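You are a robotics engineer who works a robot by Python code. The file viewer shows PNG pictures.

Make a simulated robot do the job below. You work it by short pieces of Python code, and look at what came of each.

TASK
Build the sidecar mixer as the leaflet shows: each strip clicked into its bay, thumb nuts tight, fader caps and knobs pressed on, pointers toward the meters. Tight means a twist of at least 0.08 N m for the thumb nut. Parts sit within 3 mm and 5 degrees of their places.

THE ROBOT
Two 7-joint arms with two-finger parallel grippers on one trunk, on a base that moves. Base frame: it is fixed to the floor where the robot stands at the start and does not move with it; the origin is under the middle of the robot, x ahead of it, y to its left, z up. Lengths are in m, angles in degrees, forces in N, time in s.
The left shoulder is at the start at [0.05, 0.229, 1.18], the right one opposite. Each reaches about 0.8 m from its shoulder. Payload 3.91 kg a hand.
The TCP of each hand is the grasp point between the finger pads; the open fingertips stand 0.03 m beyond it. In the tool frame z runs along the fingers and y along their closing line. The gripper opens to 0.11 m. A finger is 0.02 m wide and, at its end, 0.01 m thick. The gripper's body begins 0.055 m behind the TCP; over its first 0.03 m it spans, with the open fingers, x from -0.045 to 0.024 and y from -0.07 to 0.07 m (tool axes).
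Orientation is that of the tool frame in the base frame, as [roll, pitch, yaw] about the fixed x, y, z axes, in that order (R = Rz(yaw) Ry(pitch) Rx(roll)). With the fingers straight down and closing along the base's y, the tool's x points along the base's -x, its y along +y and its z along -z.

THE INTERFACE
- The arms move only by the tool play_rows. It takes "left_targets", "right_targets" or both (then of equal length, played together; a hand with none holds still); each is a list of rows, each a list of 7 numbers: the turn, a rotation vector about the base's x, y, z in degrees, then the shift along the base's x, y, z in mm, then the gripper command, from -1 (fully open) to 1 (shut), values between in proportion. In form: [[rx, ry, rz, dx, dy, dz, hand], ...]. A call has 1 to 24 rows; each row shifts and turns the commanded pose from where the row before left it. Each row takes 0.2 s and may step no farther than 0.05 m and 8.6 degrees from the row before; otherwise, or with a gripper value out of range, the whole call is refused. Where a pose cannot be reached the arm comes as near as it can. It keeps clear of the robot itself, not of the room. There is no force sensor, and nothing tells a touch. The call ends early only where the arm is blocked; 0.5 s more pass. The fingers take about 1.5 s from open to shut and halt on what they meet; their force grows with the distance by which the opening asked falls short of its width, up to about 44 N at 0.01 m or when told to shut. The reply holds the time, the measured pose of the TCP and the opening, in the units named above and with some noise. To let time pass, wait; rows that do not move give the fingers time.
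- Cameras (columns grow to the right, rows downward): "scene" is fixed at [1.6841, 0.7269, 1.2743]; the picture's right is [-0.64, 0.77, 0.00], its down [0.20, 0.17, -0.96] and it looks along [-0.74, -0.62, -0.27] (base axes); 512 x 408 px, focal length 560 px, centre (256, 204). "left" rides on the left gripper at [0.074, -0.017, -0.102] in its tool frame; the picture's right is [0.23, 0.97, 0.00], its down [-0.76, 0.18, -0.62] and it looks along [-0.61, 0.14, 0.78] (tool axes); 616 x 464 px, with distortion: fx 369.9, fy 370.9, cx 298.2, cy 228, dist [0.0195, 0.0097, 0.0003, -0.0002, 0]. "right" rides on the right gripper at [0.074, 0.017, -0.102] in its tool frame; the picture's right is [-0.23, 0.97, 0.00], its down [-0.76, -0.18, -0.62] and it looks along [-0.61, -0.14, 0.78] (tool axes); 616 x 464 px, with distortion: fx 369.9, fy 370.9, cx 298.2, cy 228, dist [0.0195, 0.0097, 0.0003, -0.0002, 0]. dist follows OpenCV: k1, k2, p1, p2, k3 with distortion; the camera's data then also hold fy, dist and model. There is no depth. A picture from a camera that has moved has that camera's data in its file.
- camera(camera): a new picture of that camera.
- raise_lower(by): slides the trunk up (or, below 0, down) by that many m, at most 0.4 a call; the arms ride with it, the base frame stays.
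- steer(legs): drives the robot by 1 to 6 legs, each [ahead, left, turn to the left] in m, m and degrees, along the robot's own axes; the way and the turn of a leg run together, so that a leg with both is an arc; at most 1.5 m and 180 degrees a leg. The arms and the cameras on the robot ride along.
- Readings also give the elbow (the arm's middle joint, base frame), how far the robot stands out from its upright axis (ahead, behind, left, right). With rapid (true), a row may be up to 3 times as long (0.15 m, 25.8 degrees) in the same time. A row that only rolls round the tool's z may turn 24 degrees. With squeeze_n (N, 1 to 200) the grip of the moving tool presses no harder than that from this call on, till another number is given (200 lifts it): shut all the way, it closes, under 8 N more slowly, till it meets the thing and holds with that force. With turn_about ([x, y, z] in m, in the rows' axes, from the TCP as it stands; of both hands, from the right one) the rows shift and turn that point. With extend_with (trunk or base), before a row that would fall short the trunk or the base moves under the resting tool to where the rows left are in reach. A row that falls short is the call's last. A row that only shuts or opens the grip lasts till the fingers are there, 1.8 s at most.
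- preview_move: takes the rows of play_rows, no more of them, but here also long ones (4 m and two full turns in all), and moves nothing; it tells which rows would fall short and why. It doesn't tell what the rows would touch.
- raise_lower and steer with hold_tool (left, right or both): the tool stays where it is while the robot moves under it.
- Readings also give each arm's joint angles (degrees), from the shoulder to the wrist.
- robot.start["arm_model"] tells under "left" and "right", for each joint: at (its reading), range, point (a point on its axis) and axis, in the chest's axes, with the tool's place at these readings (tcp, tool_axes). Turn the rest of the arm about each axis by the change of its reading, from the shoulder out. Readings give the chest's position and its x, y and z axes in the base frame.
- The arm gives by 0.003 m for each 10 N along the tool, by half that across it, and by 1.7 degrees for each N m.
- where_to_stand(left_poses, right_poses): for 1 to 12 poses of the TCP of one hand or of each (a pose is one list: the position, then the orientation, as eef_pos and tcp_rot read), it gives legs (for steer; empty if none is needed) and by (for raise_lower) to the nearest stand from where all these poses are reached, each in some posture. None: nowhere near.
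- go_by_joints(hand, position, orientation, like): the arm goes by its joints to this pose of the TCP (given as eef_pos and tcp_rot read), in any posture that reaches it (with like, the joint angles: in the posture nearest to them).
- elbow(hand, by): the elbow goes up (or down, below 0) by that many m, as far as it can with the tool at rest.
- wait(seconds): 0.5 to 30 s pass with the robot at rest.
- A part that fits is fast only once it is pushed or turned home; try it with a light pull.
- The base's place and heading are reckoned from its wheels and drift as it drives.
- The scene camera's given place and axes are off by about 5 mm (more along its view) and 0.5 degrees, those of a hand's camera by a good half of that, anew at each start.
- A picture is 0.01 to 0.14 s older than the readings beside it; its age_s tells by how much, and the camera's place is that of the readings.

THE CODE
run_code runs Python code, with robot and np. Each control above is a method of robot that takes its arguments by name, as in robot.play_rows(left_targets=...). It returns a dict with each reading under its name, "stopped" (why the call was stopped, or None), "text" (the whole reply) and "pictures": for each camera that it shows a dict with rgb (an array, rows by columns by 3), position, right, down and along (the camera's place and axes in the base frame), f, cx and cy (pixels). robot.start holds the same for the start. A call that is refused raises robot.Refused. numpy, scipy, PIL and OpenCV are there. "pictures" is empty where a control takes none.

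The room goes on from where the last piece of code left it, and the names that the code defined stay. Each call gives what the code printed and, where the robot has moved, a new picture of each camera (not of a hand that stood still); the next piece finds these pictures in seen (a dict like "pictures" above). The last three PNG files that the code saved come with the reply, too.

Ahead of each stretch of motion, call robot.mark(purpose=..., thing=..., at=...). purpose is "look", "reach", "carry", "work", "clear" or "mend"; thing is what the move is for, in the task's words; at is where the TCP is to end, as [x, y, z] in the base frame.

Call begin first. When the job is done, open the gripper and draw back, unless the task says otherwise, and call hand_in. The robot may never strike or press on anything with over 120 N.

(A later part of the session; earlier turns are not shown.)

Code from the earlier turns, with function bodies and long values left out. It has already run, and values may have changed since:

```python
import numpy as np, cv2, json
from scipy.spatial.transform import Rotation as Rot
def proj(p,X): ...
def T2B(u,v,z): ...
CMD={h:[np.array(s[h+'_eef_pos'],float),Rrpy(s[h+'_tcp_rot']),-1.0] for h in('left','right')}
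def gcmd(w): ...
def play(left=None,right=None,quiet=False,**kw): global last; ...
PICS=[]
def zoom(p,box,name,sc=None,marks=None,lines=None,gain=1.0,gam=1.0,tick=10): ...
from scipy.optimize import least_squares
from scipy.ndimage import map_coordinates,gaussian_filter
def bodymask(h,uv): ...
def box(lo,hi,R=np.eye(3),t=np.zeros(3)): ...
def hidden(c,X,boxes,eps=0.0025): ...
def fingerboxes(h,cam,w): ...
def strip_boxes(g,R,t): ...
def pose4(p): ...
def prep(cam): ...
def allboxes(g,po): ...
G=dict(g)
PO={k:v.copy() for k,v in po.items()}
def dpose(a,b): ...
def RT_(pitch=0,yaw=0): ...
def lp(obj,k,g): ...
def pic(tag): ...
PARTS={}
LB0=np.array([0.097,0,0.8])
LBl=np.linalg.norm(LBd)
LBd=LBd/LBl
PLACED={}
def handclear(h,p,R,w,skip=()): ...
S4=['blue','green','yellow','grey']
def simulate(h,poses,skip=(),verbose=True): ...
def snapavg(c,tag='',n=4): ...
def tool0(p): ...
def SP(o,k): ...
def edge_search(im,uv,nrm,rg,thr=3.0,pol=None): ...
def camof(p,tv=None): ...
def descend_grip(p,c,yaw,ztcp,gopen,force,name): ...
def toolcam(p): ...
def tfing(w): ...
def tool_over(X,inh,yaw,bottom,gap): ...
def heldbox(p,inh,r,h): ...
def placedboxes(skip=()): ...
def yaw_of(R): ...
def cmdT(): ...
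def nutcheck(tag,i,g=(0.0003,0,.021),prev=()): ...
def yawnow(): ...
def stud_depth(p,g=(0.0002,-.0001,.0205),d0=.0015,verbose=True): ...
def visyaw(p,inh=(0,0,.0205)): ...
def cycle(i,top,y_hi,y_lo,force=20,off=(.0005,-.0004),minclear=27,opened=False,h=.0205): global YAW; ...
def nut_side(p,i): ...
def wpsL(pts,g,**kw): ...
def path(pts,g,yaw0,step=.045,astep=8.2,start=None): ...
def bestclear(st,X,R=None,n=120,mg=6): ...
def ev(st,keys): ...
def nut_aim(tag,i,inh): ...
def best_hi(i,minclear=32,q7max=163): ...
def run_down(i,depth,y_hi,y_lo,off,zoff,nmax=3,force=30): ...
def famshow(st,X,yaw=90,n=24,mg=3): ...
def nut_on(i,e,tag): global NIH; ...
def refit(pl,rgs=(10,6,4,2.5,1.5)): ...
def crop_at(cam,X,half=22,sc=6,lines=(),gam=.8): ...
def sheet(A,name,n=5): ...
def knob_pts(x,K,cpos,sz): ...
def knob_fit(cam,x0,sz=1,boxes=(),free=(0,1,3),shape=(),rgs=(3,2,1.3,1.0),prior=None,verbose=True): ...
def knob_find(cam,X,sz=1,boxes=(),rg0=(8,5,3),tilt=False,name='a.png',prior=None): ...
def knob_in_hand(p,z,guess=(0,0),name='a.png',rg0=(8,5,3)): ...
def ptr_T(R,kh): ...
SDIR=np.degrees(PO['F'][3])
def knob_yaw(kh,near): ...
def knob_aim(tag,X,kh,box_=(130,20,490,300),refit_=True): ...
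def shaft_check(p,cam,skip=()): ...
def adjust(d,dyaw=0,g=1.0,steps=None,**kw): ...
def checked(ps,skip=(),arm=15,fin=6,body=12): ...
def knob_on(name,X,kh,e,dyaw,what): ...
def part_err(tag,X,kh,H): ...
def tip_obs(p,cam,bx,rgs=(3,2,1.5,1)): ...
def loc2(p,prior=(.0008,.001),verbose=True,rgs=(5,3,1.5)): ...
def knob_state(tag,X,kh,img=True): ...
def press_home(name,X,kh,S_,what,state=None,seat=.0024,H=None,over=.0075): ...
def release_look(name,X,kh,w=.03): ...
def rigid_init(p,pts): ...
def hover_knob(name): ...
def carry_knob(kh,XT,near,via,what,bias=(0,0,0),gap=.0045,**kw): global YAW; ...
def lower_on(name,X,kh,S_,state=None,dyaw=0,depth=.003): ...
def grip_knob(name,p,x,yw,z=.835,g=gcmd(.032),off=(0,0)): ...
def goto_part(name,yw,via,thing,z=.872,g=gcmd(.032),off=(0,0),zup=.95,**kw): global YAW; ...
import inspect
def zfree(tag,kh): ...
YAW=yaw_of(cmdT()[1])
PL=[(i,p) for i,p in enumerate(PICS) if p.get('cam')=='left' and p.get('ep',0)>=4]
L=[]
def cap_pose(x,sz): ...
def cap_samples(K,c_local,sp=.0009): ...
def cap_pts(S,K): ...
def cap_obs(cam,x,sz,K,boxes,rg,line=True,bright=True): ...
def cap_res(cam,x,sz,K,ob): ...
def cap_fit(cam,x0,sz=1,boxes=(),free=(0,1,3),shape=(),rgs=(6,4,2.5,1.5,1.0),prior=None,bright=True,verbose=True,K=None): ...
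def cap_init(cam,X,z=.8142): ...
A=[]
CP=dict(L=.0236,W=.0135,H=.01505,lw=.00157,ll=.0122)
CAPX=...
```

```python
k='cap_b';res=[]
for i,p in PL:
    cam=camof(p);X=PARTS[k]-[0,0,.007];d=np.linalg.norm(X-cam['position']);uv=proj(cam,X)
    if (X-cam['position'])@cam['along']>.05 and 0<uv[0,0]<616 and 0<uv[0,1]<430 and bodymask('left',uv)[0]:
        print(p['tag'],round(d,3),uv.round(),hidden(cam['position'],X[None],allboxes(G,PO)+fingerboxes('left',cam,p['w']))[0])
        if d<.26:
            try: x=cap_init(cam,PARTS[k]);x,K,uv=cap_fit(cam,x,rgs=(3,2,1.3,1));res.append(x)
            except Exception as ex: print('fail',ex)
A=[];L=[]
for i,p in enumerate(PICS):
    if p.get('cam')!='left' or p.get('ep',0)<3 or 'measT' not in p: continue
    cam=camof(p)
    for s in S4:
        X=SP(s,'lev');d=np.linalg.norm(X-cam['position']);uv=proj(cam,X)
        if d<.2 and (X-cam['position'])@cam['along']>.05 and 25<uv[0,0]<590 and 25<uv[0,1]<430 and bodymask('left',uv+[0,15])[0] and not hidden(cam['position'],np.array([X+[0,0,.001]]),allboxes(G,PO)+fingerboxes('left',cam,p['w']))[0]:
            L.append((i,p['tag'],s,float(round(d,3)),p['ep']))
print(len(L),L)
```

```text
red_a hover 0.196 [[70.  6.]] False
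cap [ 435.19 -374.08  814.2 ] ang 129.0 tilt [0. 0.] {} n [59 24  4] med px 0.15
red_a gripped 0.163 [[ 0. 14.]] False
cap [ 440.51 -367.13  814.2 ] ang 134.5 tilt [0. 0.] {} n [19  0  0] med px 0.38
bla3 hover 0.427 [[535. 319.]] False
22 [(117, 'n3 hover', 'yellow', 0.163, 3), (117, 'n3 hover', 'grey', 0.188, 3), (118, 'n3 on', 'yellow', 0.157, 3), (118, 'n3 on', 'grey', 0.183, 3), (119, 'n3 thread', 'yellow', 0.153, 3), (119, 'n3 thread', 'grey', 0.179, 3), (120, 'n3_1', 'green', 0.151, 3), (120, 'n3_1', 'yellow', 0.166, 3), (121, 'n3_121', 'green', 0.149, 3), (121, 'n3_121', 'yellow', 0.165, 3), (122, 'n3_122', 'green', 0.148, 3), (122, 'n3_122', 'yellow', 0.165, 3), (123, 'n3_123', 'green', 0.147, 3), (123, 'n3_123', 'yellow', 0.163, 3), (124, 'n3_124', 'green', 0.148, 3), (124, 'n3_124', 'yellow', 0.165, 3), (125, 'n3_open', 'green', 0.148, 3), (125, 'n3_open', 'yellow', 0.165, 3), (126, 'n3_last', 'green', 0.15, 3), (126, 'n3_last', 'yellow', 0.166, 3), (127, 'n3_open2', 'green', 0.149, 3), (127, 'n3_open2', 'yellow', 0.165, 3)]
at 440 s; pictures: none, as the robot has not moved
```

```python
CAPX['cap_b']=np.array([.4352,-.3741,.8142,np.radians(129),0,0])
for k in CAPX: PARTS[k]=CAPX[k][:3].copy()
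print([(i,p.get('tag'),p.get('ep')) for i,p in enumerate(PICS) if p.get('cam')=='left' and 60<i<150])
L=[]
for i,p in enumerate(PICS):
    if p.get('cam')!='left' or 'measT' not in p or i<70: continue
    cam=camof(p)
    for s in S4:
        X=SP(s,'lev');d=np.linalg.norm(X-cam['position']);uv=proj(cam,X)
        if d<.24 and (X-cam['position'])@cam['along']>.05 and 22<uv[0,0]<594 and 22<uv[0,1]<430 and bodymask('left',uv+[0,10])[0] and not hidden(cam['position'],np.array([X+[0,0,.001]]),fingerboxes('left',cam,p['w']))[0]:
            L.append((i,p['tag'],s,float(round(d,3)),p.get('ep')))
print(len(L),L)
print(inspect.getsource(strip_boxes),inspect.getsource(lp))
```

```text
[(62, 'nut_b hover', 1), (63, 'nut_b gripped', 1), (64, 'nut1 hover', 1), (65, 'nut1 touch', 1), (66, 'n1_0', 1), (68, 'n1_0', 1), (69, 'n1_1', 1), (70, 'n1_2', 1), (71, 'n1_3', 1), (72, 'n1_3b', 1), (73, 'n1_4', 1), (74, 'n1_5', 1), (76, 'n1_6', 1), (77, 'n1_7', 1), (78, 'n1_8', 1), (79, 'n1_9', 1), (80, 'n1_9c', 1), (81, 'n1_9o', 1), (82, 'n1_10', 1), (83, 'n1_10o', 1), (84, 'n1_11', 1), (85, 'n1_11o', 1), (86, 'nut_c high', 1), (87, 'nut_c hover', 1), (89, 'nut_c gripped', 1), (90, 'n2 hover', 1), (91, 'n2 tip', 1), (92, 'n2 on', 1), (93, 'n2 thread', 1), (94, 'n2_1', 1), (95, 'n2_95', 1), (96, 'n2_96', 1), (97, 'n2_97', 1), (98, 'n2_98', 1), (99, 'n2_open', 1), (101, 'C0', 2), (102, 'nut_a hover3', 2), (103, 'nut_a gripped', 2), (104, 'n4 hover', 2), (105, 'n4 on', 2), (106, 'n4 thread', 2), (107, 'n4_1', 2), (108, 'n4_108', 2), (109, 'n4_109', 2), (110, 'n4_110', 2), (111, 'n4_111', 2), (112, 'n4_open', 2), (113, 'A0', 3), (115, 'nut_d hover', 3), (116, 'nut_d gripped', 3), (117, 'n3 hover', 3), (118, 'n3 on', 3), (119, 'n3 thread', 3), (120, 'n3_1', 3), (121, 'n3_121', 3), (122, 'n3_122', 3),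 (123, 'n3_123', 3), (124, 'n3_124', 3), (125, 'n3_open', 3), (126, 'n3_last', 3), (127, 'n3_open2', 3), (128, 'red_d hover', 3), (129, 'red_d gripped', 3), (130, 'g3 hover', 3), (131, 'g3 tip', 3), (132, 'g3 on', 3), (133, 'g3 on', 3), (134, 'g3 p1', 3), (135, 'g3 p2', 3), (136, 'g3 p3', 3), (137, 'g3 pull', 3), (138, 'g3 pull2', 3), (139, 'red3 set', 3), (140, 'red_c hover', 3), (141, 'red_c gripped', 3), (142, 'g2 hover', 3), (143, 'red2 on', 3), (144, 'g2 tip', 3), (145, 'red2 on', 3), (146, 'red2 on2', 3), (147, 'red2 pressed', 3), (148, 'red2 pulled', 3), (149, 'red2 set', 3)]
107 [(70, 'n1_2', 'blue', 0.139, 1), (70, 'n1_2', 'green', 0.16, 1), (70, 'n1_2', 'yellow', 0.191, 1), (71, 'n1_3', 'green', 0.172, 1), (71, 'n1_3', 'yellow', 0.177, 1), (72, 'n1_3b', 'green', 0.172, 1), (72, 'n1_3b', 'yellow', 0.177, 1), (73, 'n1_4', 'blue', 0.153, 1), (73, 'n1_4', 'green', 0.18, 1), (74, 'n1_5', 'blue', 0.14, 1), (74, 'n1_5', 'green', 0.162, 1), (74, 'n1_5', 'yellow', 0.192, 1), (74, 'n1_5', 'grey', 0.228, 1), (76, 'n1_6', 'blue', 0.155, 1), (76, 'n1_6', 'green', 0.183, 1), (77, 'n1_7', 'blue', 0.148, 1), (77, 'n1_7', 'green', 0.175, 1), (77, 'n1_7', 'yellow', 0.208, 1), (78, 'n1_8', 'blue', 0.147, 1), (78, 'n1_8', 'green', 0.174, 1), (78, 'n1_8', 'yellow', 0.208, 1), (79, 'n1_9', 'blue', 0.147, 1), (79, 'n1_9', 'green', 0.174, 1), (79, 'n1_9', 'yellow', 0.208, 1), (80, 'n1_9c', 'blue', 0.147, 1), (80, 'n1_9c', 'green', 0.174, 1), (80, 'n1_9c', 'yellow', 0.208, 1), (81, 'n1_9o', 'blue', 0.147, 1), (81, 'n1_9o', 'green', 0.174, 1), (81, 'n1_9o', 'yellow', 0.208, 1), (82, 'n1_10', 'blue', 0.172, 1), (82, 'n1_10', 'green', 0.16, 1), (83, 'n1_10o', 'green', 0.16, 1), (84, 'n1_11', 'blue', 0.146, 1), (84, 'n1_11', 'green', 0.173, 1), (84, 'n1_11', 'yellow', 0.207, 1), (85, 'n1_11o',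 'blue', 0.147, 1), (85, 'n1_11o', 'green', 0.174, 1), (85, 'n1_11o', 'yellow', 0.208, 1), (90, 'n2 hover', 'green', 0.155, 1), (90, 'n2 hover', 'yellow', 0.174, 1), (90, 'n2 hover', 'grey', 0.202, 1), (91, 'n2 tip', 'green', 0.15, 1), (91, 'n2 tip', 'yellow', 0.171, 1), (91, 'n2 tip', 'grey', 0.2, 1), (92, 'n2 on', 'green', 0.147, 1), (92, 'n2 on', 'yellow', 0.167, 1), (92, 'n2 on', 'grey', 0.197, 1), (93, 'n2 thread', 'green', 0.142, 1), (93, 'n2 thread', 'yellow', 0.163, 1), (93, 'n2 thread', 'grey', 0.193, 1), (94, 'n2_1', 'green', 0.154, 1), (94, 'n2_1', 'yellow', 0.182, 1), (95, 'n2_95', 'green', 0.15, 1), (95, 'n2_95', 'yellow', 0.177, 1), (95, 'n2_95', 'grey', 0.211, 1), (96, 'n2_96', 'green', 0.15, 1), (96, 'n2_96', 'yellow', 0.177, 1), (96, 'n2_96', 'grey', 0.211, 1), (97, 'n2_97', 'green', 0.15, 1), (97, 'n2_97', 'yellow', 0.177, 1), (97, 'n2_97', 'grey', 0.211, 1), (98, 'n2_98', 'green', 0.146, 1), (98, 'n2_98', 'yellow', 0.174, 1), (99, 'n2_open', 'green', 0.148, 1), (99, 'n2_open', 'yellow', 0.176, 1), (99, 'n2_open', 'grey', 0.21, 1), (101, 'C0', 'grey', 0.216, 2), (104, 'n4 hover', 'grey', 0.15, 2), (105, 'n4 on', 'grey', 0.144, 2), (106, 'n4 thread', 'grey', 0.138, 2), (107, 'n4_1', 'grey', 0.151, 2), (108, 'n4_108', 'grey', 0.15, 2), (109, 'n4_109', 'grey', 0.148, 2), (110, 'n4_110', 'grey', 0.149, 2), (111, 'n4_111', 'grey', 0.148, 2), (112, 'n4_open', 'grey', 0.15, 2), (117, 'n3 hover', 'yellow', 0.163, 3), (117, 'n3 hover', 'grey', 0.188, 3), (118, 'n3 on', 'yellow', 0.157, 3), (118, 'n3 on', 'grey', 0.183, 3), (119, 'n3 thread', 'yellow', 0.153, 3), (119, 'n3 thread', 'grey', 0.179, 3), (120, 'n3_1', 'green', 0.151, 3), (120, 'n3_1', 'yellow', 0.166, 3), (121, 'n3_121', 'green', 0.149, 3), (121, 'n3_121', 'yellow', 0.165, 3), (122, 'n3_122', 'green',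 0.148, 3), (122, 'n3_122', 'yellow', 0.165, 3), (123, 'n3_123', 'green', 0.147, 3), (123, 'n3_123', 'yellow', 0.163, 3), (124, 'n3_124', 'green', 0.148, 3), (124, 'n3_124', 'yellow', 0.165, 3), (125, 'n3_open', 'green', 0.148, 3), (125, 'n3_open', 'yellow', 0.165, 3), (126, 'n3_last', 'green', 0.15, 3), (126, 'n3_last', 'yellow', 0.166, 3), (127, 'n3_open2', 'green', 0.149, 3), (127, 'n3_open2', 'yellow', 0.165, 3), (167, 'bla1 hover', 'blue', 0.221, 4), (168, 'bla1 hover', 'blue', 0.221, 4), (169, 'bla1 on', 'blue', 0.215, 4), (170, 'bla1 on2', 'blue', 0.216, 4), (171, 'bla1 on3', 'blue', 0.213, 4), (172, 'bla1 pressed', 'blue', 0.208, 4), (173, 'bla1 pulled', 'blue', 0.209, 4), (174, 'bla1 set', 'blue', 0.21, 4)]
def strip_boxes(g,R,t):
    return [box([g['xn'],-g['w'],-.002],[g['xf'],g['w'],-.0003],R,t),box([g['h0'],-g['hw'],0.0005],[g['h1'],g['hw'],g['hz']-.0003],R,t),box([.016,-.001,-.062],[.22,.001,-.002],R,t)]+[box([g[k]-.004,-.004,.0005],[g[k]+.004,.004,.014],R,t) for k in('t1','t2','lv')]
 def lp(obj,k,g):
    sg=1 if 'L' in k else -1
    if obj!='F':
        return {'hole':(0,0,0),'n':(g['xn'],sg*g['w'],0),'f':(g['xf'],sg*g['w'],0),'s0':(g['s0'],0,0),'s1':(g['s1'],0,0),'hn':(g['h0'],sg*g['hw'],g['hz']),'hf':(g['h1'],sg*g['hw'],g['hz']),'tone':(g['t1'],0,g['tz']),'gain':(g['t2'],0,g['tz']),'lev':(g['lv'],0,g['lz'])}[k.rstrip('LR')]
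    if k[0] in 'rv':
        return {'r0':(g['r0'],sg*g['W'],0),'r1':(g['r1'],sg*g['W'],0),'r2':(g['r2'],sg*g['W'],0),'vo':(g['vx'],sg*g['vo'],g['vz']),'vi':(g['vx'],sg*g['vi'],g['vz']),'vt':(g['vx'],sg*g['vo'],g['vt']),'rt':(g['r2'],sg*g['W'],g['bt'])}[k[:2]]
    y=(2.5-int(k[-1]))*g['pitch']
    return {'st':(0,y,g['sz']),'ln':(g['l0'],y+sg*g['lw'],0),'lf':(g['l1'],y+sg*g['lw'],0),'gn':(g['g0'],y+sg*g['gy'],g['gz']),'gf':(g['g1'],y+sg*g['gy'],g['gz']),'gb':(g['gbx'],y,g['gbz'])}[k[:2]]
at 440 s; pictures: none, as the robot has not moved
```

```python
LC={}
def lcam(i):
    if i not in LC:
        p=PICS[i];p.setdefault('placed',[]);p.setdefault('occ',heldbox(p,[0,0,.018],.01,.012)) 
        LC[i]=loc2(p,verbose=False)[0]
    return LC[i]
A=[]
for i,s in [(70,'blue'),(73,'blue'),(81,'blue'),(82,'blue'),(93,'green'),(99,'green'),(125,'green'),(82,'green'),(119,'yellow'),(125,'yellow'),(93,'yellow'),(71,'yellow'),(106,'grey'),(112,'grey'),(119,'grey'),(174,'blue')]:
    cam=lcam(i);X=SP(s,'lev');u=proj(cam,X-[0,0,.005])[0].astype(int);u=np.clip(u,[26,26],[590,438])
    A.append(zoom(cam,(u[0]-26,u[1]-26,u[0]+26,u[1]+26),None,sc=7,marks=proj(cam,[X,X-[0,0,G['lz']]]),tick=0,gam=.85))
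sheet(A,'a.png',4)
```

```text
at 440 s; pictures: a.png
```

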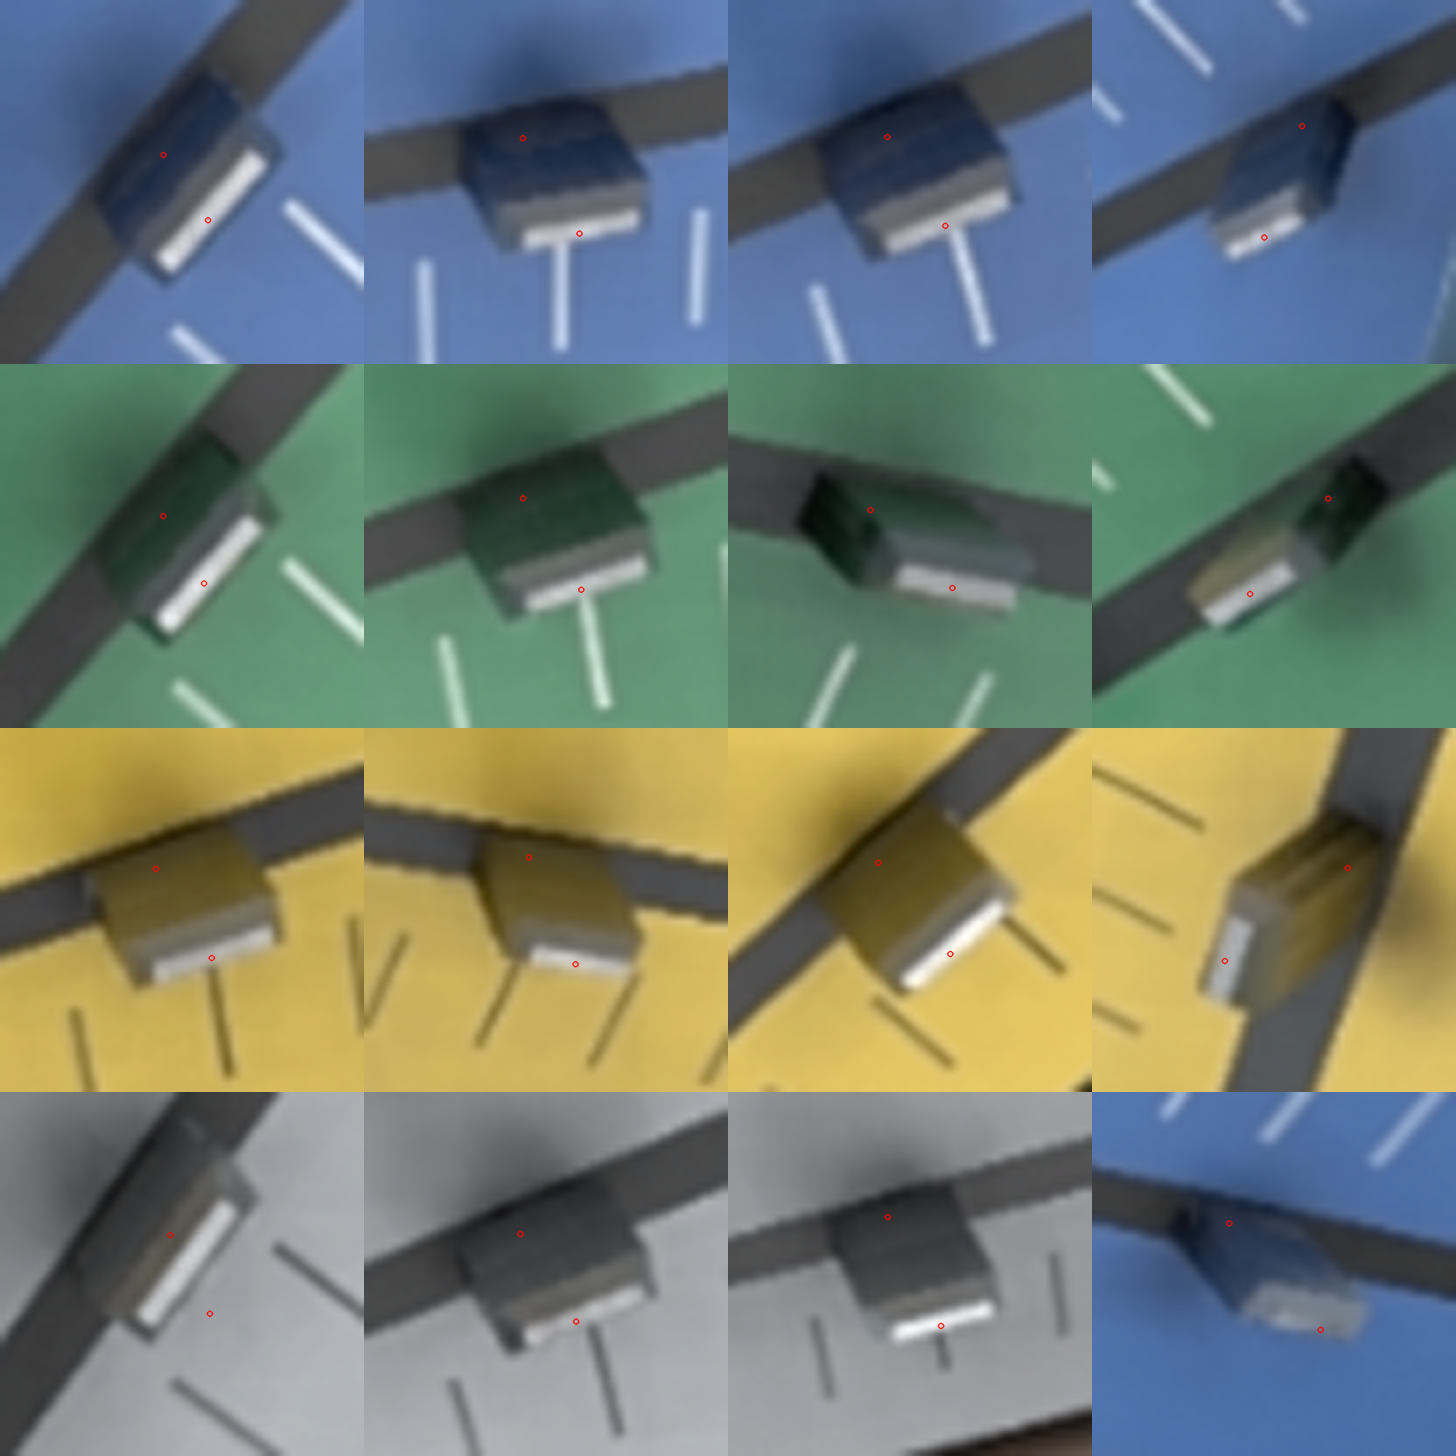

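```python
def lever_obs(cam,s,X=None,rg=(.0018,.0015)):
    R,t=pose4(PO[s]);X=SP(s,'lev') if X is None else X;im=gaussian_filter(cam['rgb'].astype(float).min(2),.4)
    xs=np.linspace(-.0027,.0027,9);ins=np.array([(x,0,0) for x in xs]);sideA=np.array([(x,.0014,0) for x in xs]);sideB=sideA*[1,-1,1]
    eI=np.array([(.0029,0,0),(-.0029,0,0)]);eO=np.array([(.0043,0,0),(-.0043,0,0)])
    def sc(D):
        def sm(P_): u=proj(cam,(X+(D[:,None]+P_[None])@R.T).reshape(-1,3));return map_coordinates(im,[u[:,1],u[:,0]],order=1,mode='nearest').reshape(len(D),-1)
        i=sm(ins);return (i-sm(sideA)).mean(1)*.5+(i-sm(sideB)).mean(1)*.5+(sm(eI)-sm(eO)).mean(1)*.5
    D=np.array([(x,y,0) for x in np.arange(-rg[0],rg[0]+1e-6,.0002) for y in np.arange(-rg[1],rg[1]+1e-6,.0002)]);s_=sc(D);d=D[s_.argmax()]
    if s_.max()<35: return None
    # edges of the bright bar
    C=X+R@d;out=[]
    for ax,h,pts in((1,.00075,np.linspace(-.0022,.0022,5)),(0,.0036,[0.])):
        v=[]
        for sg in(1,-1):
            P_=np.zeros((len(pts),3));P_[:,ax]=sg*h;P_[:,1-ax]=pts;tt=np.arange(-.0008,.00081,.00005);Q=P_[:,None]+tt[None,:,None]*np.eye(3)[ax]*sg
            u=proj(cam,(C+Q@R.T).reshape(-1,3));pr=map_coordinates(im,[u[:,1],u[:,0]],order=3,mode='nearest').reshape(len(pts),-1).mean(0);gr=np.maximum(-np.gradient(pr),0)**2
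            v.append(sg*(h+(gr*tt).sum()/max(gr.sum(),1e-9)))
        out.append(((v[0]+v[1])/2,v[0]-v[1]))
    d=d+[out[1][0],out[0][0],0];return X+R@d,d,s_.max(),(out[1][1],out[0][1])
OB=[]
for i,tag,s,d,ep in L:
    if d>.2 or tag in('n1_3b','n1_8','n1_9','n1_9c','n1_11','n2_96','n2_97','n3_122','n3_124','n4_109','n4_110'): continue
    cam=lcam(i);r=lever_obs(cam,s)
    if r: OB.append((i,s,cam['position'],r[0]));print(i,tag,s,(r[1][:2]*1000).round(2),round(r[2]),(np.array(r[3])*1000).round(2),'view',((r[0]-cam['position'])[:2]/(cam['position'][2]-r[0][2])).round(2))
def f(v):
    out=[]
    for i,s,o,Y in OB:
        k=S4.index(s);R,t=pose4(PO[s]);X=SP(s,'lev')+R@[v[2*k],v[2*k+1],v[8]];d=Y-o;Z=o+d*(X[2]-o[2])/d[2];out+=list((Z-X)[:2]/.0002)
    return np.array(out)
so=least_squares(f,np.zeros(9),loss='cauchy',x_scale=.001);print((so.x*1000).round(2),np.median(np.abs(so.fun))*.2)
```

```text
70 n1_2 blue [0.34 0.15] 164 [6.14 1.1 ] view [-0.07 -0.35]
70 n1_2 green [0.39 0.28] 181 [6.16 1.19] view [-0.08 -0.7 ]
70 n1_2 yellow [0.41 0.36] 108 [6.17 1.39] view [-0.09 -1.05]
71 n1_3 green [-0.04  0.03] 168 [6.38 1.22] view [ 0.89 -0.  ]
71 n1_3 yellow [0.21 0.16] 93 [6.57 1.05] view [ 0.88 -0.36]
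73 n1_4 blue [0.12 0.21] 110 [6.09 1.12] view [ 0.26 -0.59]
73 n1_4 green [0.03 0.4 ] 139 [6.25 1.33] view [ 0.26 -0.95]
74 n1_5 blue [0.56 0.19] 156 [6.15 1.09] view [-0.07 -0.37]
74 n1_5 green [0.6  0.42] 178 [6.13 1.23] view [-0.07 -0.73]
74 n1_5 yellow [0.41 0.47] 104 [6.52 1.43] view [-0.08 -1.08]
76 n1_6 blue [0.   0.23] 103 [6.13 1.11] view [ 0.28 -0.6 ]
76 n1_6 green [0.01 0.39] 145 [6.15 1.34] view [ 0.28 -0.96]
77 n1_7 blue [-0.03  0.18] 107 [6.07 1.14] view [ 0.13 -0.55]
77 n1_7 green [0.01 0.38] 148 [6.08 1.29] view [ 0.12 -0.91]
81 n1_9o blue [0.12 0.19] 103 [6.19 1.09] view [ 0.13 -0.55]
81 n1_9o green [0.13 0.35] 142 [6.19 1.29] view [ 0.12 -0.91]
82 n1_10 blue [ 0.05 -0.09] 105 [6.28 1.16] view [0.74 0.52]
82 n1_10 green [ 0.05 -0.02] 123 [6.23 1.11] view [0.73 0.16]
83 n1_10o green [0.08 0.02] 129 [6.33 1.11] view [0.73 0.16]
85 n1_11o blue [0.22 0.21] 104 [6.07 1.12] view [ 0.12 -0.56]
85 n1_11o green [0.16 0.36] 151 [6.21 1.34] view [ 0.12 -0.92]
90 n2 hover green [0.15 0.17] 159 [6.14 1.12] view [-0.08 -0.3 ]
90 n2 hover yellow [0.08 0.25] 180 [6.37 1.28] view [-0.09 -0.61]
91 n2 tip green [0.29 0.15] 189 [6.23 1.13] view [-0.1  -0.33]
91 n2 tip yellow [0.25 0.24] 186 [6.37 1.27] view [-0.11 -0.65]
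91 n2 tip grey [0.24 0.38] 73 [6.21 1.28] view [-0.11 -0.98]
92 n2 on green [0.37 0.14] 186 [6.16 1.11] view [-0.09 -0.34]
92 n2 on yellow [0.36 0.23] 181 [6.24 1.28] view [-0.1  -0.68]
92 n2 on grey [0.37 0.38] 77 [6.24 1.24] view [-0.1  -1.01]
93 n2 thread green [0.4  0.14] 169 [6.15 1.13] view [-0.09 -0.35]
93 n2 thread yellow [0.37 0.26] 179 [6.24 1.23] view [-0.1 -0.7]
93 n2 thread grey [-0.31  0.4 ] 77 [7.31 1.27] view [-0.11 -1.04]
94 n2_1 green [0.23 0.21] 101 [6.19 1.13] view [ 0.19 -0.58]
94 n2_1 yellow [0.12 0.33] 135 [6.21 1.37] view [ 0.19 -0.93]
95 n2_95 green [0.17 0.23] 112 [6.15 1.12] view [ 0.16 -0.57]
95 n2_95 yellow [0.14 0.31] 143 [6.13 1.38] view [ 0.15 -0.93]
98 n2_98 green [0.27 0.19] 117 [6.16 1.15] view [ 0.17 -0.59]
98 n2_98 yellow [0.2  0.31] 146 [6.19 1.35] view [ 0.16 -0.95]
99 n2_open green [0.24 0.17] 108 [6.14 1.12] view [ 0.17 -0.57]
99 n2_open yellow [0.24 0.3 ] 141 [6.26 1.38] view [ 0.17 -0.93]
104 n4 hover grey [0.87 0.32] 108 [6.09 1.06] view [-0.11 -0.3 ]
105 n4 on grey [0.86 0.3 ] 102 [6.12 1.06] view [-0.12 -0.3 ]
107 n4_1 grey [1.05 0.27] 59 [7.41 0.92] view [ 0.13 -0.54]
108 n4_108 grey [0.32 0.24] 61 [6.06 1.  ] view [ 0.12 -0.55]
111 n4_111 grey [0.44 0.22] 55 [6.14 0.97] view [ 0.13 -0.55]
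112 n4_open grey [0.51 0.21] 61 [6.31 0.98] view [ 0.13 -0.55]
117 n3 hover yellow [0.14 0.21] 91 [6.15 1.15] view [ 0.16 -0.5 ]
117 n3 hover grey [0.02 0.31] 103 [6.14 1.26] view [ 0.15 -0.82]
118 n3 on yellow [0.1 0.2] 99 [6.16 1.14] view [ 0.17 -0.54]
118 n3 on grey [0.03 0.34] 117 [6.17 1.27] view [ 0.16 -0.88]
119 n3 thread yellow [0.08 0.13] 106 [6.24 1.22] view [ 0.17 -0.56]
119 n3 thread grey [0.15 0.37] 127 [6.12 1.29] view [ 0.17 -0.91]
120 n3_1 green [0.27 0.14] 103 [6.3  1.09] view [ 0.51 -0.25]
120 n3_1 yellow [0.17 0.11] 105 [6.3  1.23] view [ 0.5  -0.61]
121 n3_121 green [0.23 0.13] 100 [6.19 1.08] view [ 0.51 -0.26]
121 n3_121 yellow [0.23 0.11] 104 [6.29 1.25] view [ 0.5  -0.62]
123 n3_123 green [0.35 0.1 ] 111 [6.24 1.14] view [ 0.51 -0.26]
123 n3_123 yellow [0.19 0.09] 100 [6.36 1.29] view [ 0.5  -0.63]
125 n3_open green [0.16 0.1 ] 103 [6.16 1.1 ] view [ 0.52 -0.26]
125 n3_open yellow [0.3  0.16] 111 [6.33 1.25] view [ 0.51 -0.62]
126 n3_last green [0.27 0.13] 101 [6.22 1.07] view [ 0.52 -0.25]
126 n3_last yellow [0.14 0.11] 101 [6.27 1.29] view [ 0.51 -0.61]
127 n3_open2 green [0.15 0.1 ] 102 [6.24 1.09] view [ 0.53 -0.26]
127 n3_open2 yellow [0.05 0.18] 102 [6.37 1.24] view [ 0.52 -0.62]
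[ 0.22  0.04  0.29  0.06  0.28  0.02  0.33  0.1  -0.3 ] 0.044547425736007895
at 440 s; pictures: none, as the robot has not moved
```

```python
G['lv']=G['lv']+.00028;G['lz']=.0115
print([SP(s,'lev').round(4) for s in S4],LB0,LBd,LBl)
for k in ['cap_c','cap_a','cap_b','cap_d']:
    c=CAPX[k];a=np.degrees(c[3])
    for yw in (a-180,a,a+180):
        if -60<yw<300: print(k,round(yw),handclear('left',np.r_[c[:2],.834],RT_(0,yw),.03,(k,)))
for s in S4:
    X=SP(s,'lev')
    print(s,[handclear('left',np.r_[X[:2],.8742+.036],RT_(0,yw),.024) for yw in(-1,179)])
g=gcmd(.03);t=cmdT()[0];c=CAPX['cap_c'];yw=16
via=[(.24,-.62,.985,0),(.31,-.56,.995,.3),(.385,-.46,.99,.7)]
pts=[(t[0],t[1],.95,YAW,CMD['left'][2])]+[(*v[:3],YAW+(yw-YAW)*v[3]) for v in via]+[(c[0],c[1],.92,yw),(c[0],c[1],.872,yw),(c[0],c[1],.834,yw)]
ps=path(pts,g,YAW);o=simulate('left',ps,skip=('cap_c',))
for x in o: print(x)
```

```text
[array([ 0.1048, -0.492 ,  0.8857]), array([ 0.1039, -0.5381,  0.8857]), array([ 0.103 , -0.5842,  0.8857]), array([ 0.102 , -0.6302,  0.8857])] [0.097 0.    0.8  ] [0.4893 0.     0.8721] 0.3004213707444928
cap_c 16 ((20, 'cap_b'), (48, 'frame'))
cap_c 196 ((20, 'cap_b'), (48, 'frame'))
cap_a 92 ((27, 'bridge'), (2, 'bridge'))
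cap_a 272 ((27, 'bridge'), (2, 'bridge'))
cap_b -51 ((16, 'cap_c'), (34, 'bench'))
cap_b 129 ((16, 'cap_c'), (19, 'uv'))
cap_d 12 ((63, 'rib1'), (27, 'rib1'))
cap_d 192 ((63, 'rib1'), (54, 'rib1'))
blue [((36, 'nut1'), (48, 'leaflet')), ((36, 'nut1'), (32, 'leaflet'))]
green [((36, 'nut2'), (67, 'handles')), ((36, 'nut2'), (71, 'handles'))]
yellow [((36, 'nut3'), (67, 'handles')), ((36, 'nut3'), (71, 'handles'))]
grey [((36, 'nut4'), (67, 'handles')), ((36, 'nut4'), (71, 'handles'))]
sim: arm 44 fingers (8, 'bla4') body (45, 'leaflet') joint margin 32 ok True end [50, 74, -88, 73, -90, 51, -109] [ 0.236 -0.181  1.211]
(0, True, 61, (8, 'bla4'), (74, 'bridge'), 37, [67, 45, -84, 87, -106, 78, -88], array([ 0.24 , -0.337,  1.189]))
(1, True, 83, (47, 'bla4'), (105, 'bridge'), 33, [70, 48, -82, 89, -103, 82, -89], array([ 0.247, -0.327,  1.206]))
(2, True, 94, (50, 'bridge'), (117, 'leaflet'), 32, [71, 53, -81, 90, -101, 83, -91], array([ 0.252, -0.305,  1.216]))
(3, True, 99, (38, 'bridge'), (94, 'leaflet'), 32, [71, 57, -81, 89, -100, 83, -94], array([ 0.254, -0.28 ,  1.222]))
(4, True, 106, (39, 'bridge'), (80, 'leaflet'), 33, [70, 62, -80, 88, -99, 82, -97], array([ 0.255, -0.256,  1.228]))
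(5, True, 112, (37, 'bridge'), (77, 'leaflet'), 34, [69, 67, -80, 87, -98, 81, -99], array([ 0.253, -0.231,  1.233]))
(6, True, 118, (38, 'bridge'), (80, 'leaflet'), 36, [68, 71, -80, 85, -96, 79, -102], array([ 0.25 , -0.21 ,  1.238]))
(7, True, 117, (40, 'bridge'), (64, 'leaflet'), 39, [66, 75, -80, 84, -95, 76, -104], array([ 0.245, -0.19 ,  1.242]))
(8, True, 105, (47, 'bridge'), (45, 'leaflet'), 44, [62, 79, -81, 85, -94, 71, -104], array([ 0.238, -0.169,  1.245]))
(9, True, 93, (69, 'bridge'), (46, 'leaflet'), 50, [58, 82, -83, 86, -93, 65, -105], array([ 0.232, -0.152,  1.248]))
(10, True, 75, (56, 'cap_b'), (61, 'leaflet'), 56, [55, 81, -86, 83, -92, 59, -106], array([ 0.232, -0.155,  1.241]))
(11, True, 54, (23, 'cap_b'), (58, 'bridge'), 59, [52, 76, -88, 77, -91, 54, -107], array([ 0.235, -0.171,  1.222]))
(12, True, 44, (20, 'cap_b'), (48, 'frame'), 59, [50, 74, -88, 73, -90, 51, -109], array([ 0.236, -0.181,  1.211]))
at 440 s; pictures: none, as the robot has not moved
```

```python
def hover_cap(name):
    p=snapavg('left',name+' hover',n=6);cam=camof(p);bx=fingerboxes('left',cam,p['w'])
    x0=cap_init(cam,PARTS[name]);x0[3]+=np.pi*np.round((CAPX[name][3]-x0[3])/np.pi)
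    x,K,uv=cap_fit(cam,x0,boxes=bx,rgs=(3,2,1.3,1));print('moved',((x[:2]-PARTS[name][:2])*1000).round(1))
    u=proj(cam,x[:3]-[0,0,.007])[0].astype(int);zoom(cam,(u[0]-55,u[1]-50,u[0]+55,u[1]+50),'a.png',sc=7,marks=uv,tick=0);return p,x
def cap_in_hand(q,ch,free=(0,1,3),rgs=(3,2,1.3,1),name=None,verbose=True):
    tc=toolcam(q);x,K,uv=cap_fit(tc,ch,-1,tfing(q['w']),free=free,rgs=rgs,verbose=verbose,bright=False)
    if name: zoom(tc,(245,130,355,240),name,sc=7,marks=uv,tick=0)
    return x
def grip_cap(name,p,x,yw,z=.834,w=.03,off=(0,0)):
    PARTS[name]=x[:3].copy();descend_grip(p,x[:3]+[off[0],off[1],0],yw,z,gcmd(w),40,name)
    q=snapavg('left',name+' gripped',n=6);tv=tool0(q);ih=tv[1].T@(x[:3]-tv[0]);d=tv[1].T@[np.cos(x[3]),np.sin(x[3]),0];a=np.round(np.arctan2(d[1],d[0])/(np.pi/2))*np.pi/2%np.pi
    print('expected in hand',(ih*1000).round(2),'w',q['w'])
    ch=cap_in_hand(q,np.r_[ih[0],0,ih[2],a,0,0],rgs=(6,4,3,2,1.3,1),name='c.png');cap_in_hand(q,ch,free=(0,1,2,3),rgs=(1.5,1));cap_in_hand(q,ch,free=(0,1,3,4,5),rgs=(1.5,1));del PARTS[name];return ch
goto_part('cap_c',16,via,'fader cap',g=gcmd(.03),skip=('cap_c',))
p,x=hover_cap('cap_c')
```

```text
12 rows
sim: arm 60 fingers (8, 'bla4') body (46, 'leaflet') joint margin 32 ok True end [53, 78, -87, 79, -92, 56, -107] [ 0.234 -0.164  1.23 ]
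at grip (13, True, 44, (20, 'cap_b'), (48, 'frame'), 59, [50, 74, -88, 74, -90, 52, -109], array([ 0.236, -0.18 ,  1.211]))
left t 442.5 pos [ 0.8584 -0.1038  0.8706] T [ 0.3876 -0.3631  0.8699] err mm [ 1.5 -1.4 -2.1] deg [ 0.01  0.2  -0.25] open 0.0296 q [50.0, 77.6, -83.3, 78.4, -91.6, 56.6, -107.8] elbowT [ 0.235 -0.168  1.226] stop None
cap [ 386.04 -361.05  814.2 ] ang 16.0 tilt [0. 0.] {} n [99 24  4] med px 0.10
moved [0.3 1.1]
at 443 s; pictures: scene, left, a.png
```

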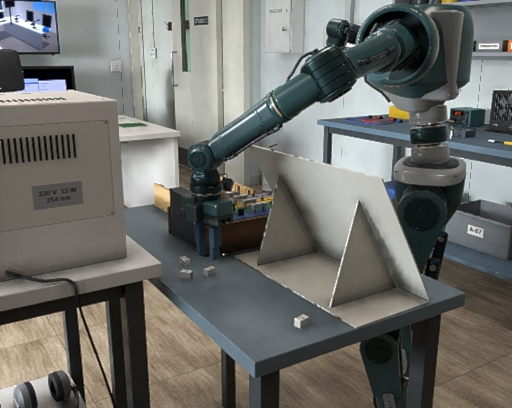

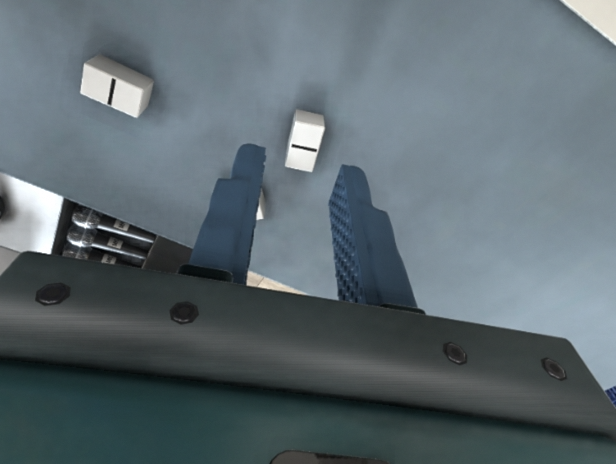

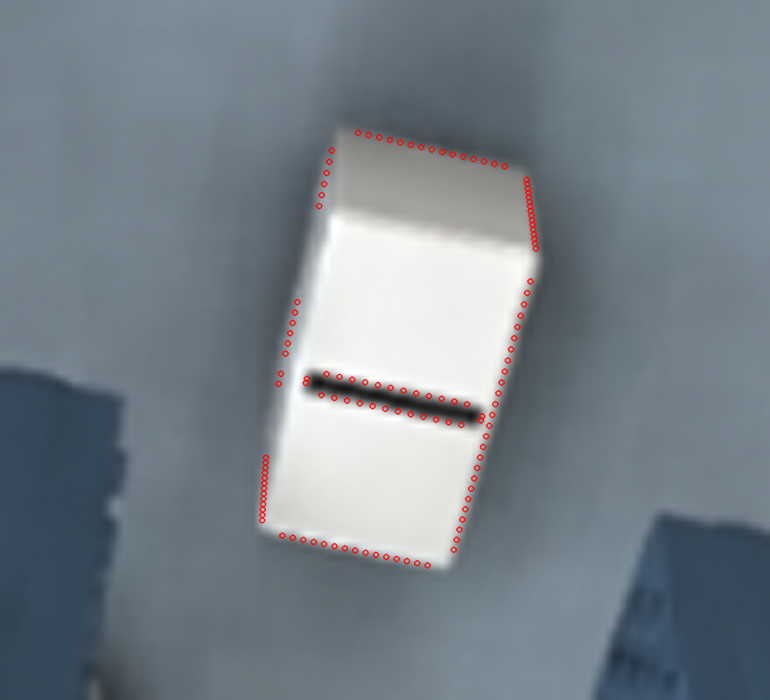

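```python
CH=grip_cap('cap_c',p,x,16.2,z=.834);print(CH)
```

```text
sim: arm 43 fingers (20, 'cap_b') body (50, 'frame') joint margin 60 ok True end [47, 74, -85, 74, -91, 52, -108] [ 0.235 -0.177  1.21 ]
left t 444.4 pos [ 0.8569 -0.1018  0.837 ] T [ 0.3855 -0.3617  0.8363] err mm [ 0.4 -1.5  0.8] deg [0.01 0.2  0.05] open 0.0127 q [46.8, 73.9, -84.2, 73.8, -91.2, 52.3, -108.4] elbowT [ 0.234 -0.18   1.209] stop None
expected in hand [-0.78  0.44 22.14] w 0.0127
cap [-1.74  0.12 22.14] ang 0.7 tilt [0. 0.] {} n [47 22  2] med px 0.19
cap [-1.15 -0.07 21.14] ang 0.5 tilt [0. 0.] {} n [47 22  2] med px 0.12
cap [-1.78  0.12 22.14] ang 0.7 tilt [0.  0.6] {} n [47 22  2] med px 0.17
[-0.0017  0.0001  0.0221  0.0123  0.      0.    ]
at 444 s; pictures: scene, left, c.png
```

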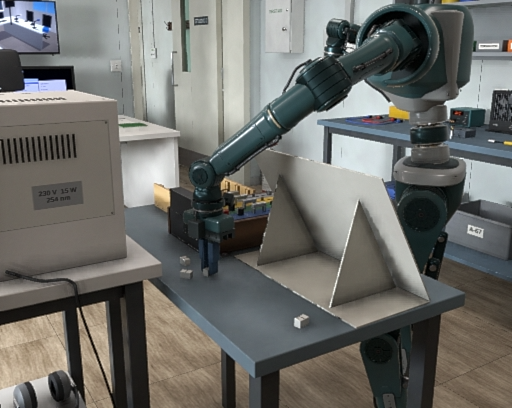

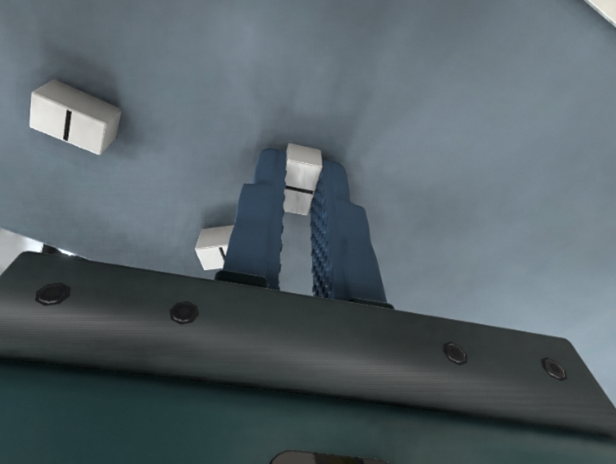

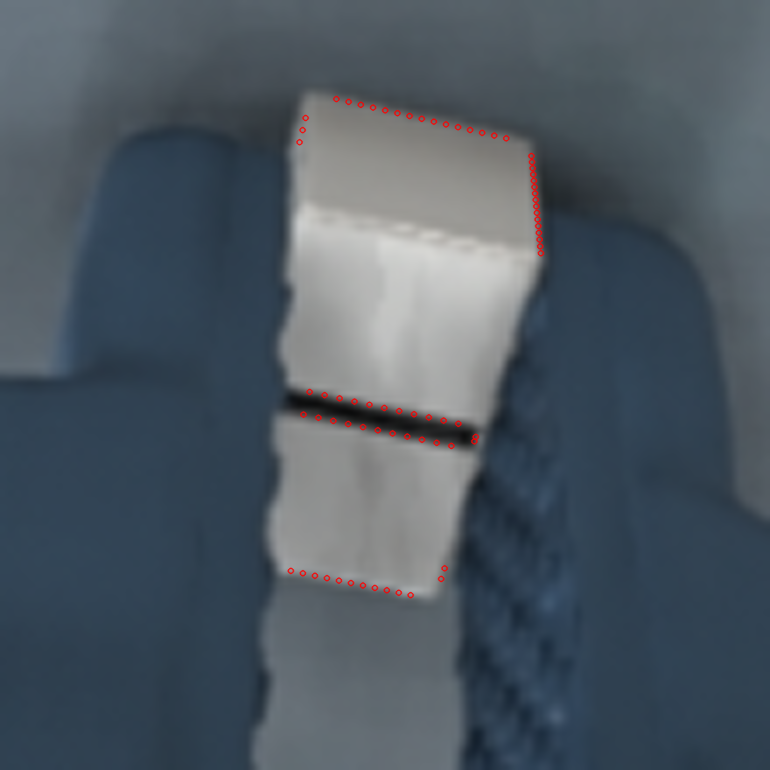

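```python
CH=np.array([-.00113,-.0001,.0211,np.radians(.4),0,0])
def cap_dir(R,ch): d=R@cap_pose(ch,-1)[0][:,0];return np.degrees(np.arctan2(d[1],d[0]))
def cap_yaw(ch,near): y=SDIR-cap_dir(RT_(0,0),ch);return y+180*np.round((near-y)/180)
def capbox(p,ch):
    t,R=tool0(p);Rc,tc=cap_pose(ch,-1);return [box([-.0135,-.0085,-.0165],[.0135,.0085,.001],R@Rc,t+R@tc)]
def cap_state(tag,X,ch,img=True):
    p=snapavg('left',tag,n=6);p['occ']=capbox(p,ch)+placedboxes();cam,tv=loc2(p,verbose=False)
    x=cap_in_hand(p,ch,rgs=(3,2,1.3,1),verbose=False)
    b=tv[0]+tv[1]@np.array([x[0],x[1],x[2]+CP['H']]);e=b-X;vc=dpose(tv,p['cmdT']);da=(cap_dir(tv[1],x)-SDIR+90)%180-90
    W=tv[0]+tv[1]@x[:3];o=cam['position'];d=W-o;t=((X-o)[:2]@d[:2])/(d[:2]@d[:2]);Y=o+t*d;ih=tv[1].T@(Y-tv[0])
    lv=[]
    for i,s in enumerate(S4):
        Z=SP(s,'lev');uv=proj(cam,Z)
        if 'cap%d'%(i+1) in PLACED or not(15<uv[0,0]<600 and uv[0,1]>15 and bodymask('left',uv+[0,8])[0]) or hidden(o,np.array([Z+[k,0,.001] for k in(-.004,0,.004)]),fingerboxes('left',cam,p['w'])+p['occ'],eps=0).any(): continue
        r=lever_obs(cam,s)
        if r: lv.append((s,(r[1][:2]*1000).round(2).tolist(),round(r[2])))
    print(tag,'e',(e*1000).round(2),'ang %.1f'%da,'| if on axis: above plate %.2f'%((Y[2]-CP['H']-.8742)*1000),'in hand',(ih*1000).round(2),'| seen at',(x[:3]*1000).round(2),'tcp %.2f'%((tv[0][2]-.8742)*1000),'vis-cmd',vc,'vis-meas',dpose(tv,tool0(p))[:3],'\n   levers seen off',lv)
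    if img:
        Rs=pose4(PO[S4[0]])[0];base=[X-[0,0,G['lz']]+Rs@[a,b_,0] for a,b_ in((.004,.0015),(-.004,.0015),(-.004,-.0015),(.004,-.0015))]
        zoom(cam,(200,80,420,240),'a.png',sc=5,gam=.8,tick=0,marks=proj(cam,base))
    return dict(p=p,cam=cam,tv=tv,Y=Y,ih=ih,e=e,vc=vc,da=da,x=x,tcp=tv[0][2])
def carry_cap(ch,X,near,via,what,gap=.004,**kw):
    global YAW
    Y2=cap_yaw(ch,near);t,R=tool_over(X,ch[:3],Y2,ch[2]+CP['H'],gap);y0=YAW;c=cmdT()[0]
    pts=[(c[0],c[1],.875,y0)]+[(*v[:3],y0+(Y2-y0)*v[3]) for v in via]+[(t[0],t[1],t[2]+.02,Y2),(t[0],t[1],t[2],Y2)]
    ps=path(pts,1.0,y0);print('yaw',Y2,len(ps));checked(ps,**kw)
    robot.mark(purpose='carry',thing=what,at=list(T2B(*t)));play(left=ps);YAW=Y2
YAW=yaw_of(cmdT()[1]);XL=SP('blue','lev')
carry_cap(CH,XL,0,[(.39,-.40,.93,.1),(.375,-.47,.99,.4),(.30,-.535,.995,.8),(.19,-.53,.975,1)],'fader cap to the blue strip')
S_=cap_state('cap1 hover',XL,CH)
```

```text
yaw -0.7434519056412796 13
sim: arm 54 fingers (27, 'cap_b') body (45, 'leaflet') joint margin 16 ok True end [55, 63, -86, 126, -120, 78, -59] [ 0.243 -0.235  1.188]
left t 447.5 pos [ 0.5472 -0.1326  0.9303] T [ 0.103  -0.4923  0.9296] err mm [-0.8 -0.2  3.8] deg [-0.03  0.22 -0.11] open 0.0127 q [58.4, 63.3, -89.0, 127.3, -118.0, 77.3, -58.1] elbowT [ 0.246 -0.238  1.193] stop None
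cap1 hover e [-0.83 -0.17  7.91] ang 0.2 | if on axis: above plate 18.17 in hand [-1.85  0.17 22.36] | seen at [-1.08 -0.01 21.1 ] tcp 55.59 vis-cmd [-0.66 -0.14  3.91 -0.19  0.19 -0.05] vis-meas [-0.    0.3   0.15] 
   levers seen off [('green', [0.25, 0.09], 92), ('yellow', [0.25, 0.12], 114)]
at 447 s; pictures: scene, left, a.png
```

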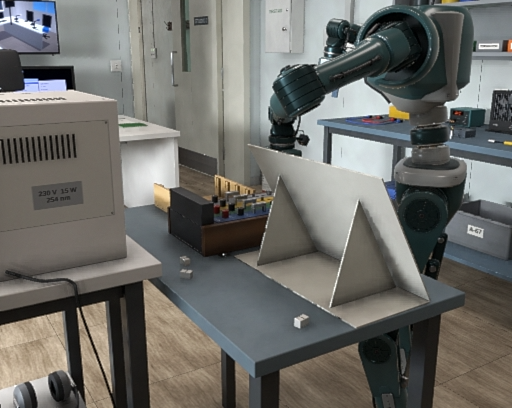

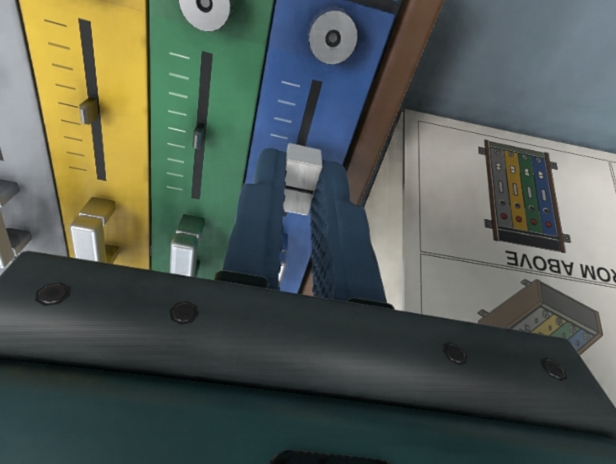

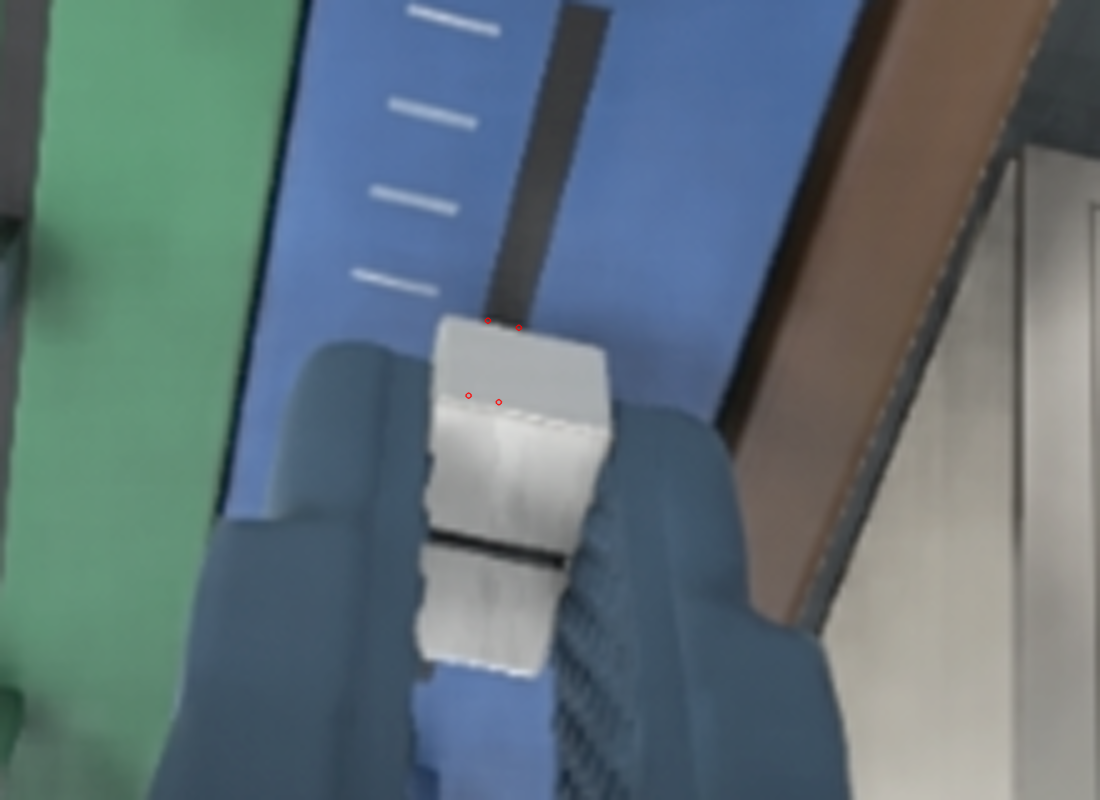

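```python
e=S_['e']-[.00025,.0001,0]
adjust((-e[0]*.8,-e[1]*.8,-(e[2]-.0018)),quiet=True)
S_=cap_state('cap1 hover2',XL,CH)
```

```text
cap1 hover2 e [ 1.28 -0.37  0.51] ang 0.3 | if on axis: above plate 14.01 in hand [ 0.13 -0.28 19.13] | seen at [-1.08 -0.   21.1 ] tcp 48.19 vis-cmd [ 0.58 -0.58  2.63 -0.17  0.18 -0.08] vis-meas [-0.96 -0.24  0.26] 
   levers seen off [('green', [0.08, 0.12], 86), ('yellow', [0.35, 0.08], 115)]
at 448 s; pictures: scene, left, a.png
```

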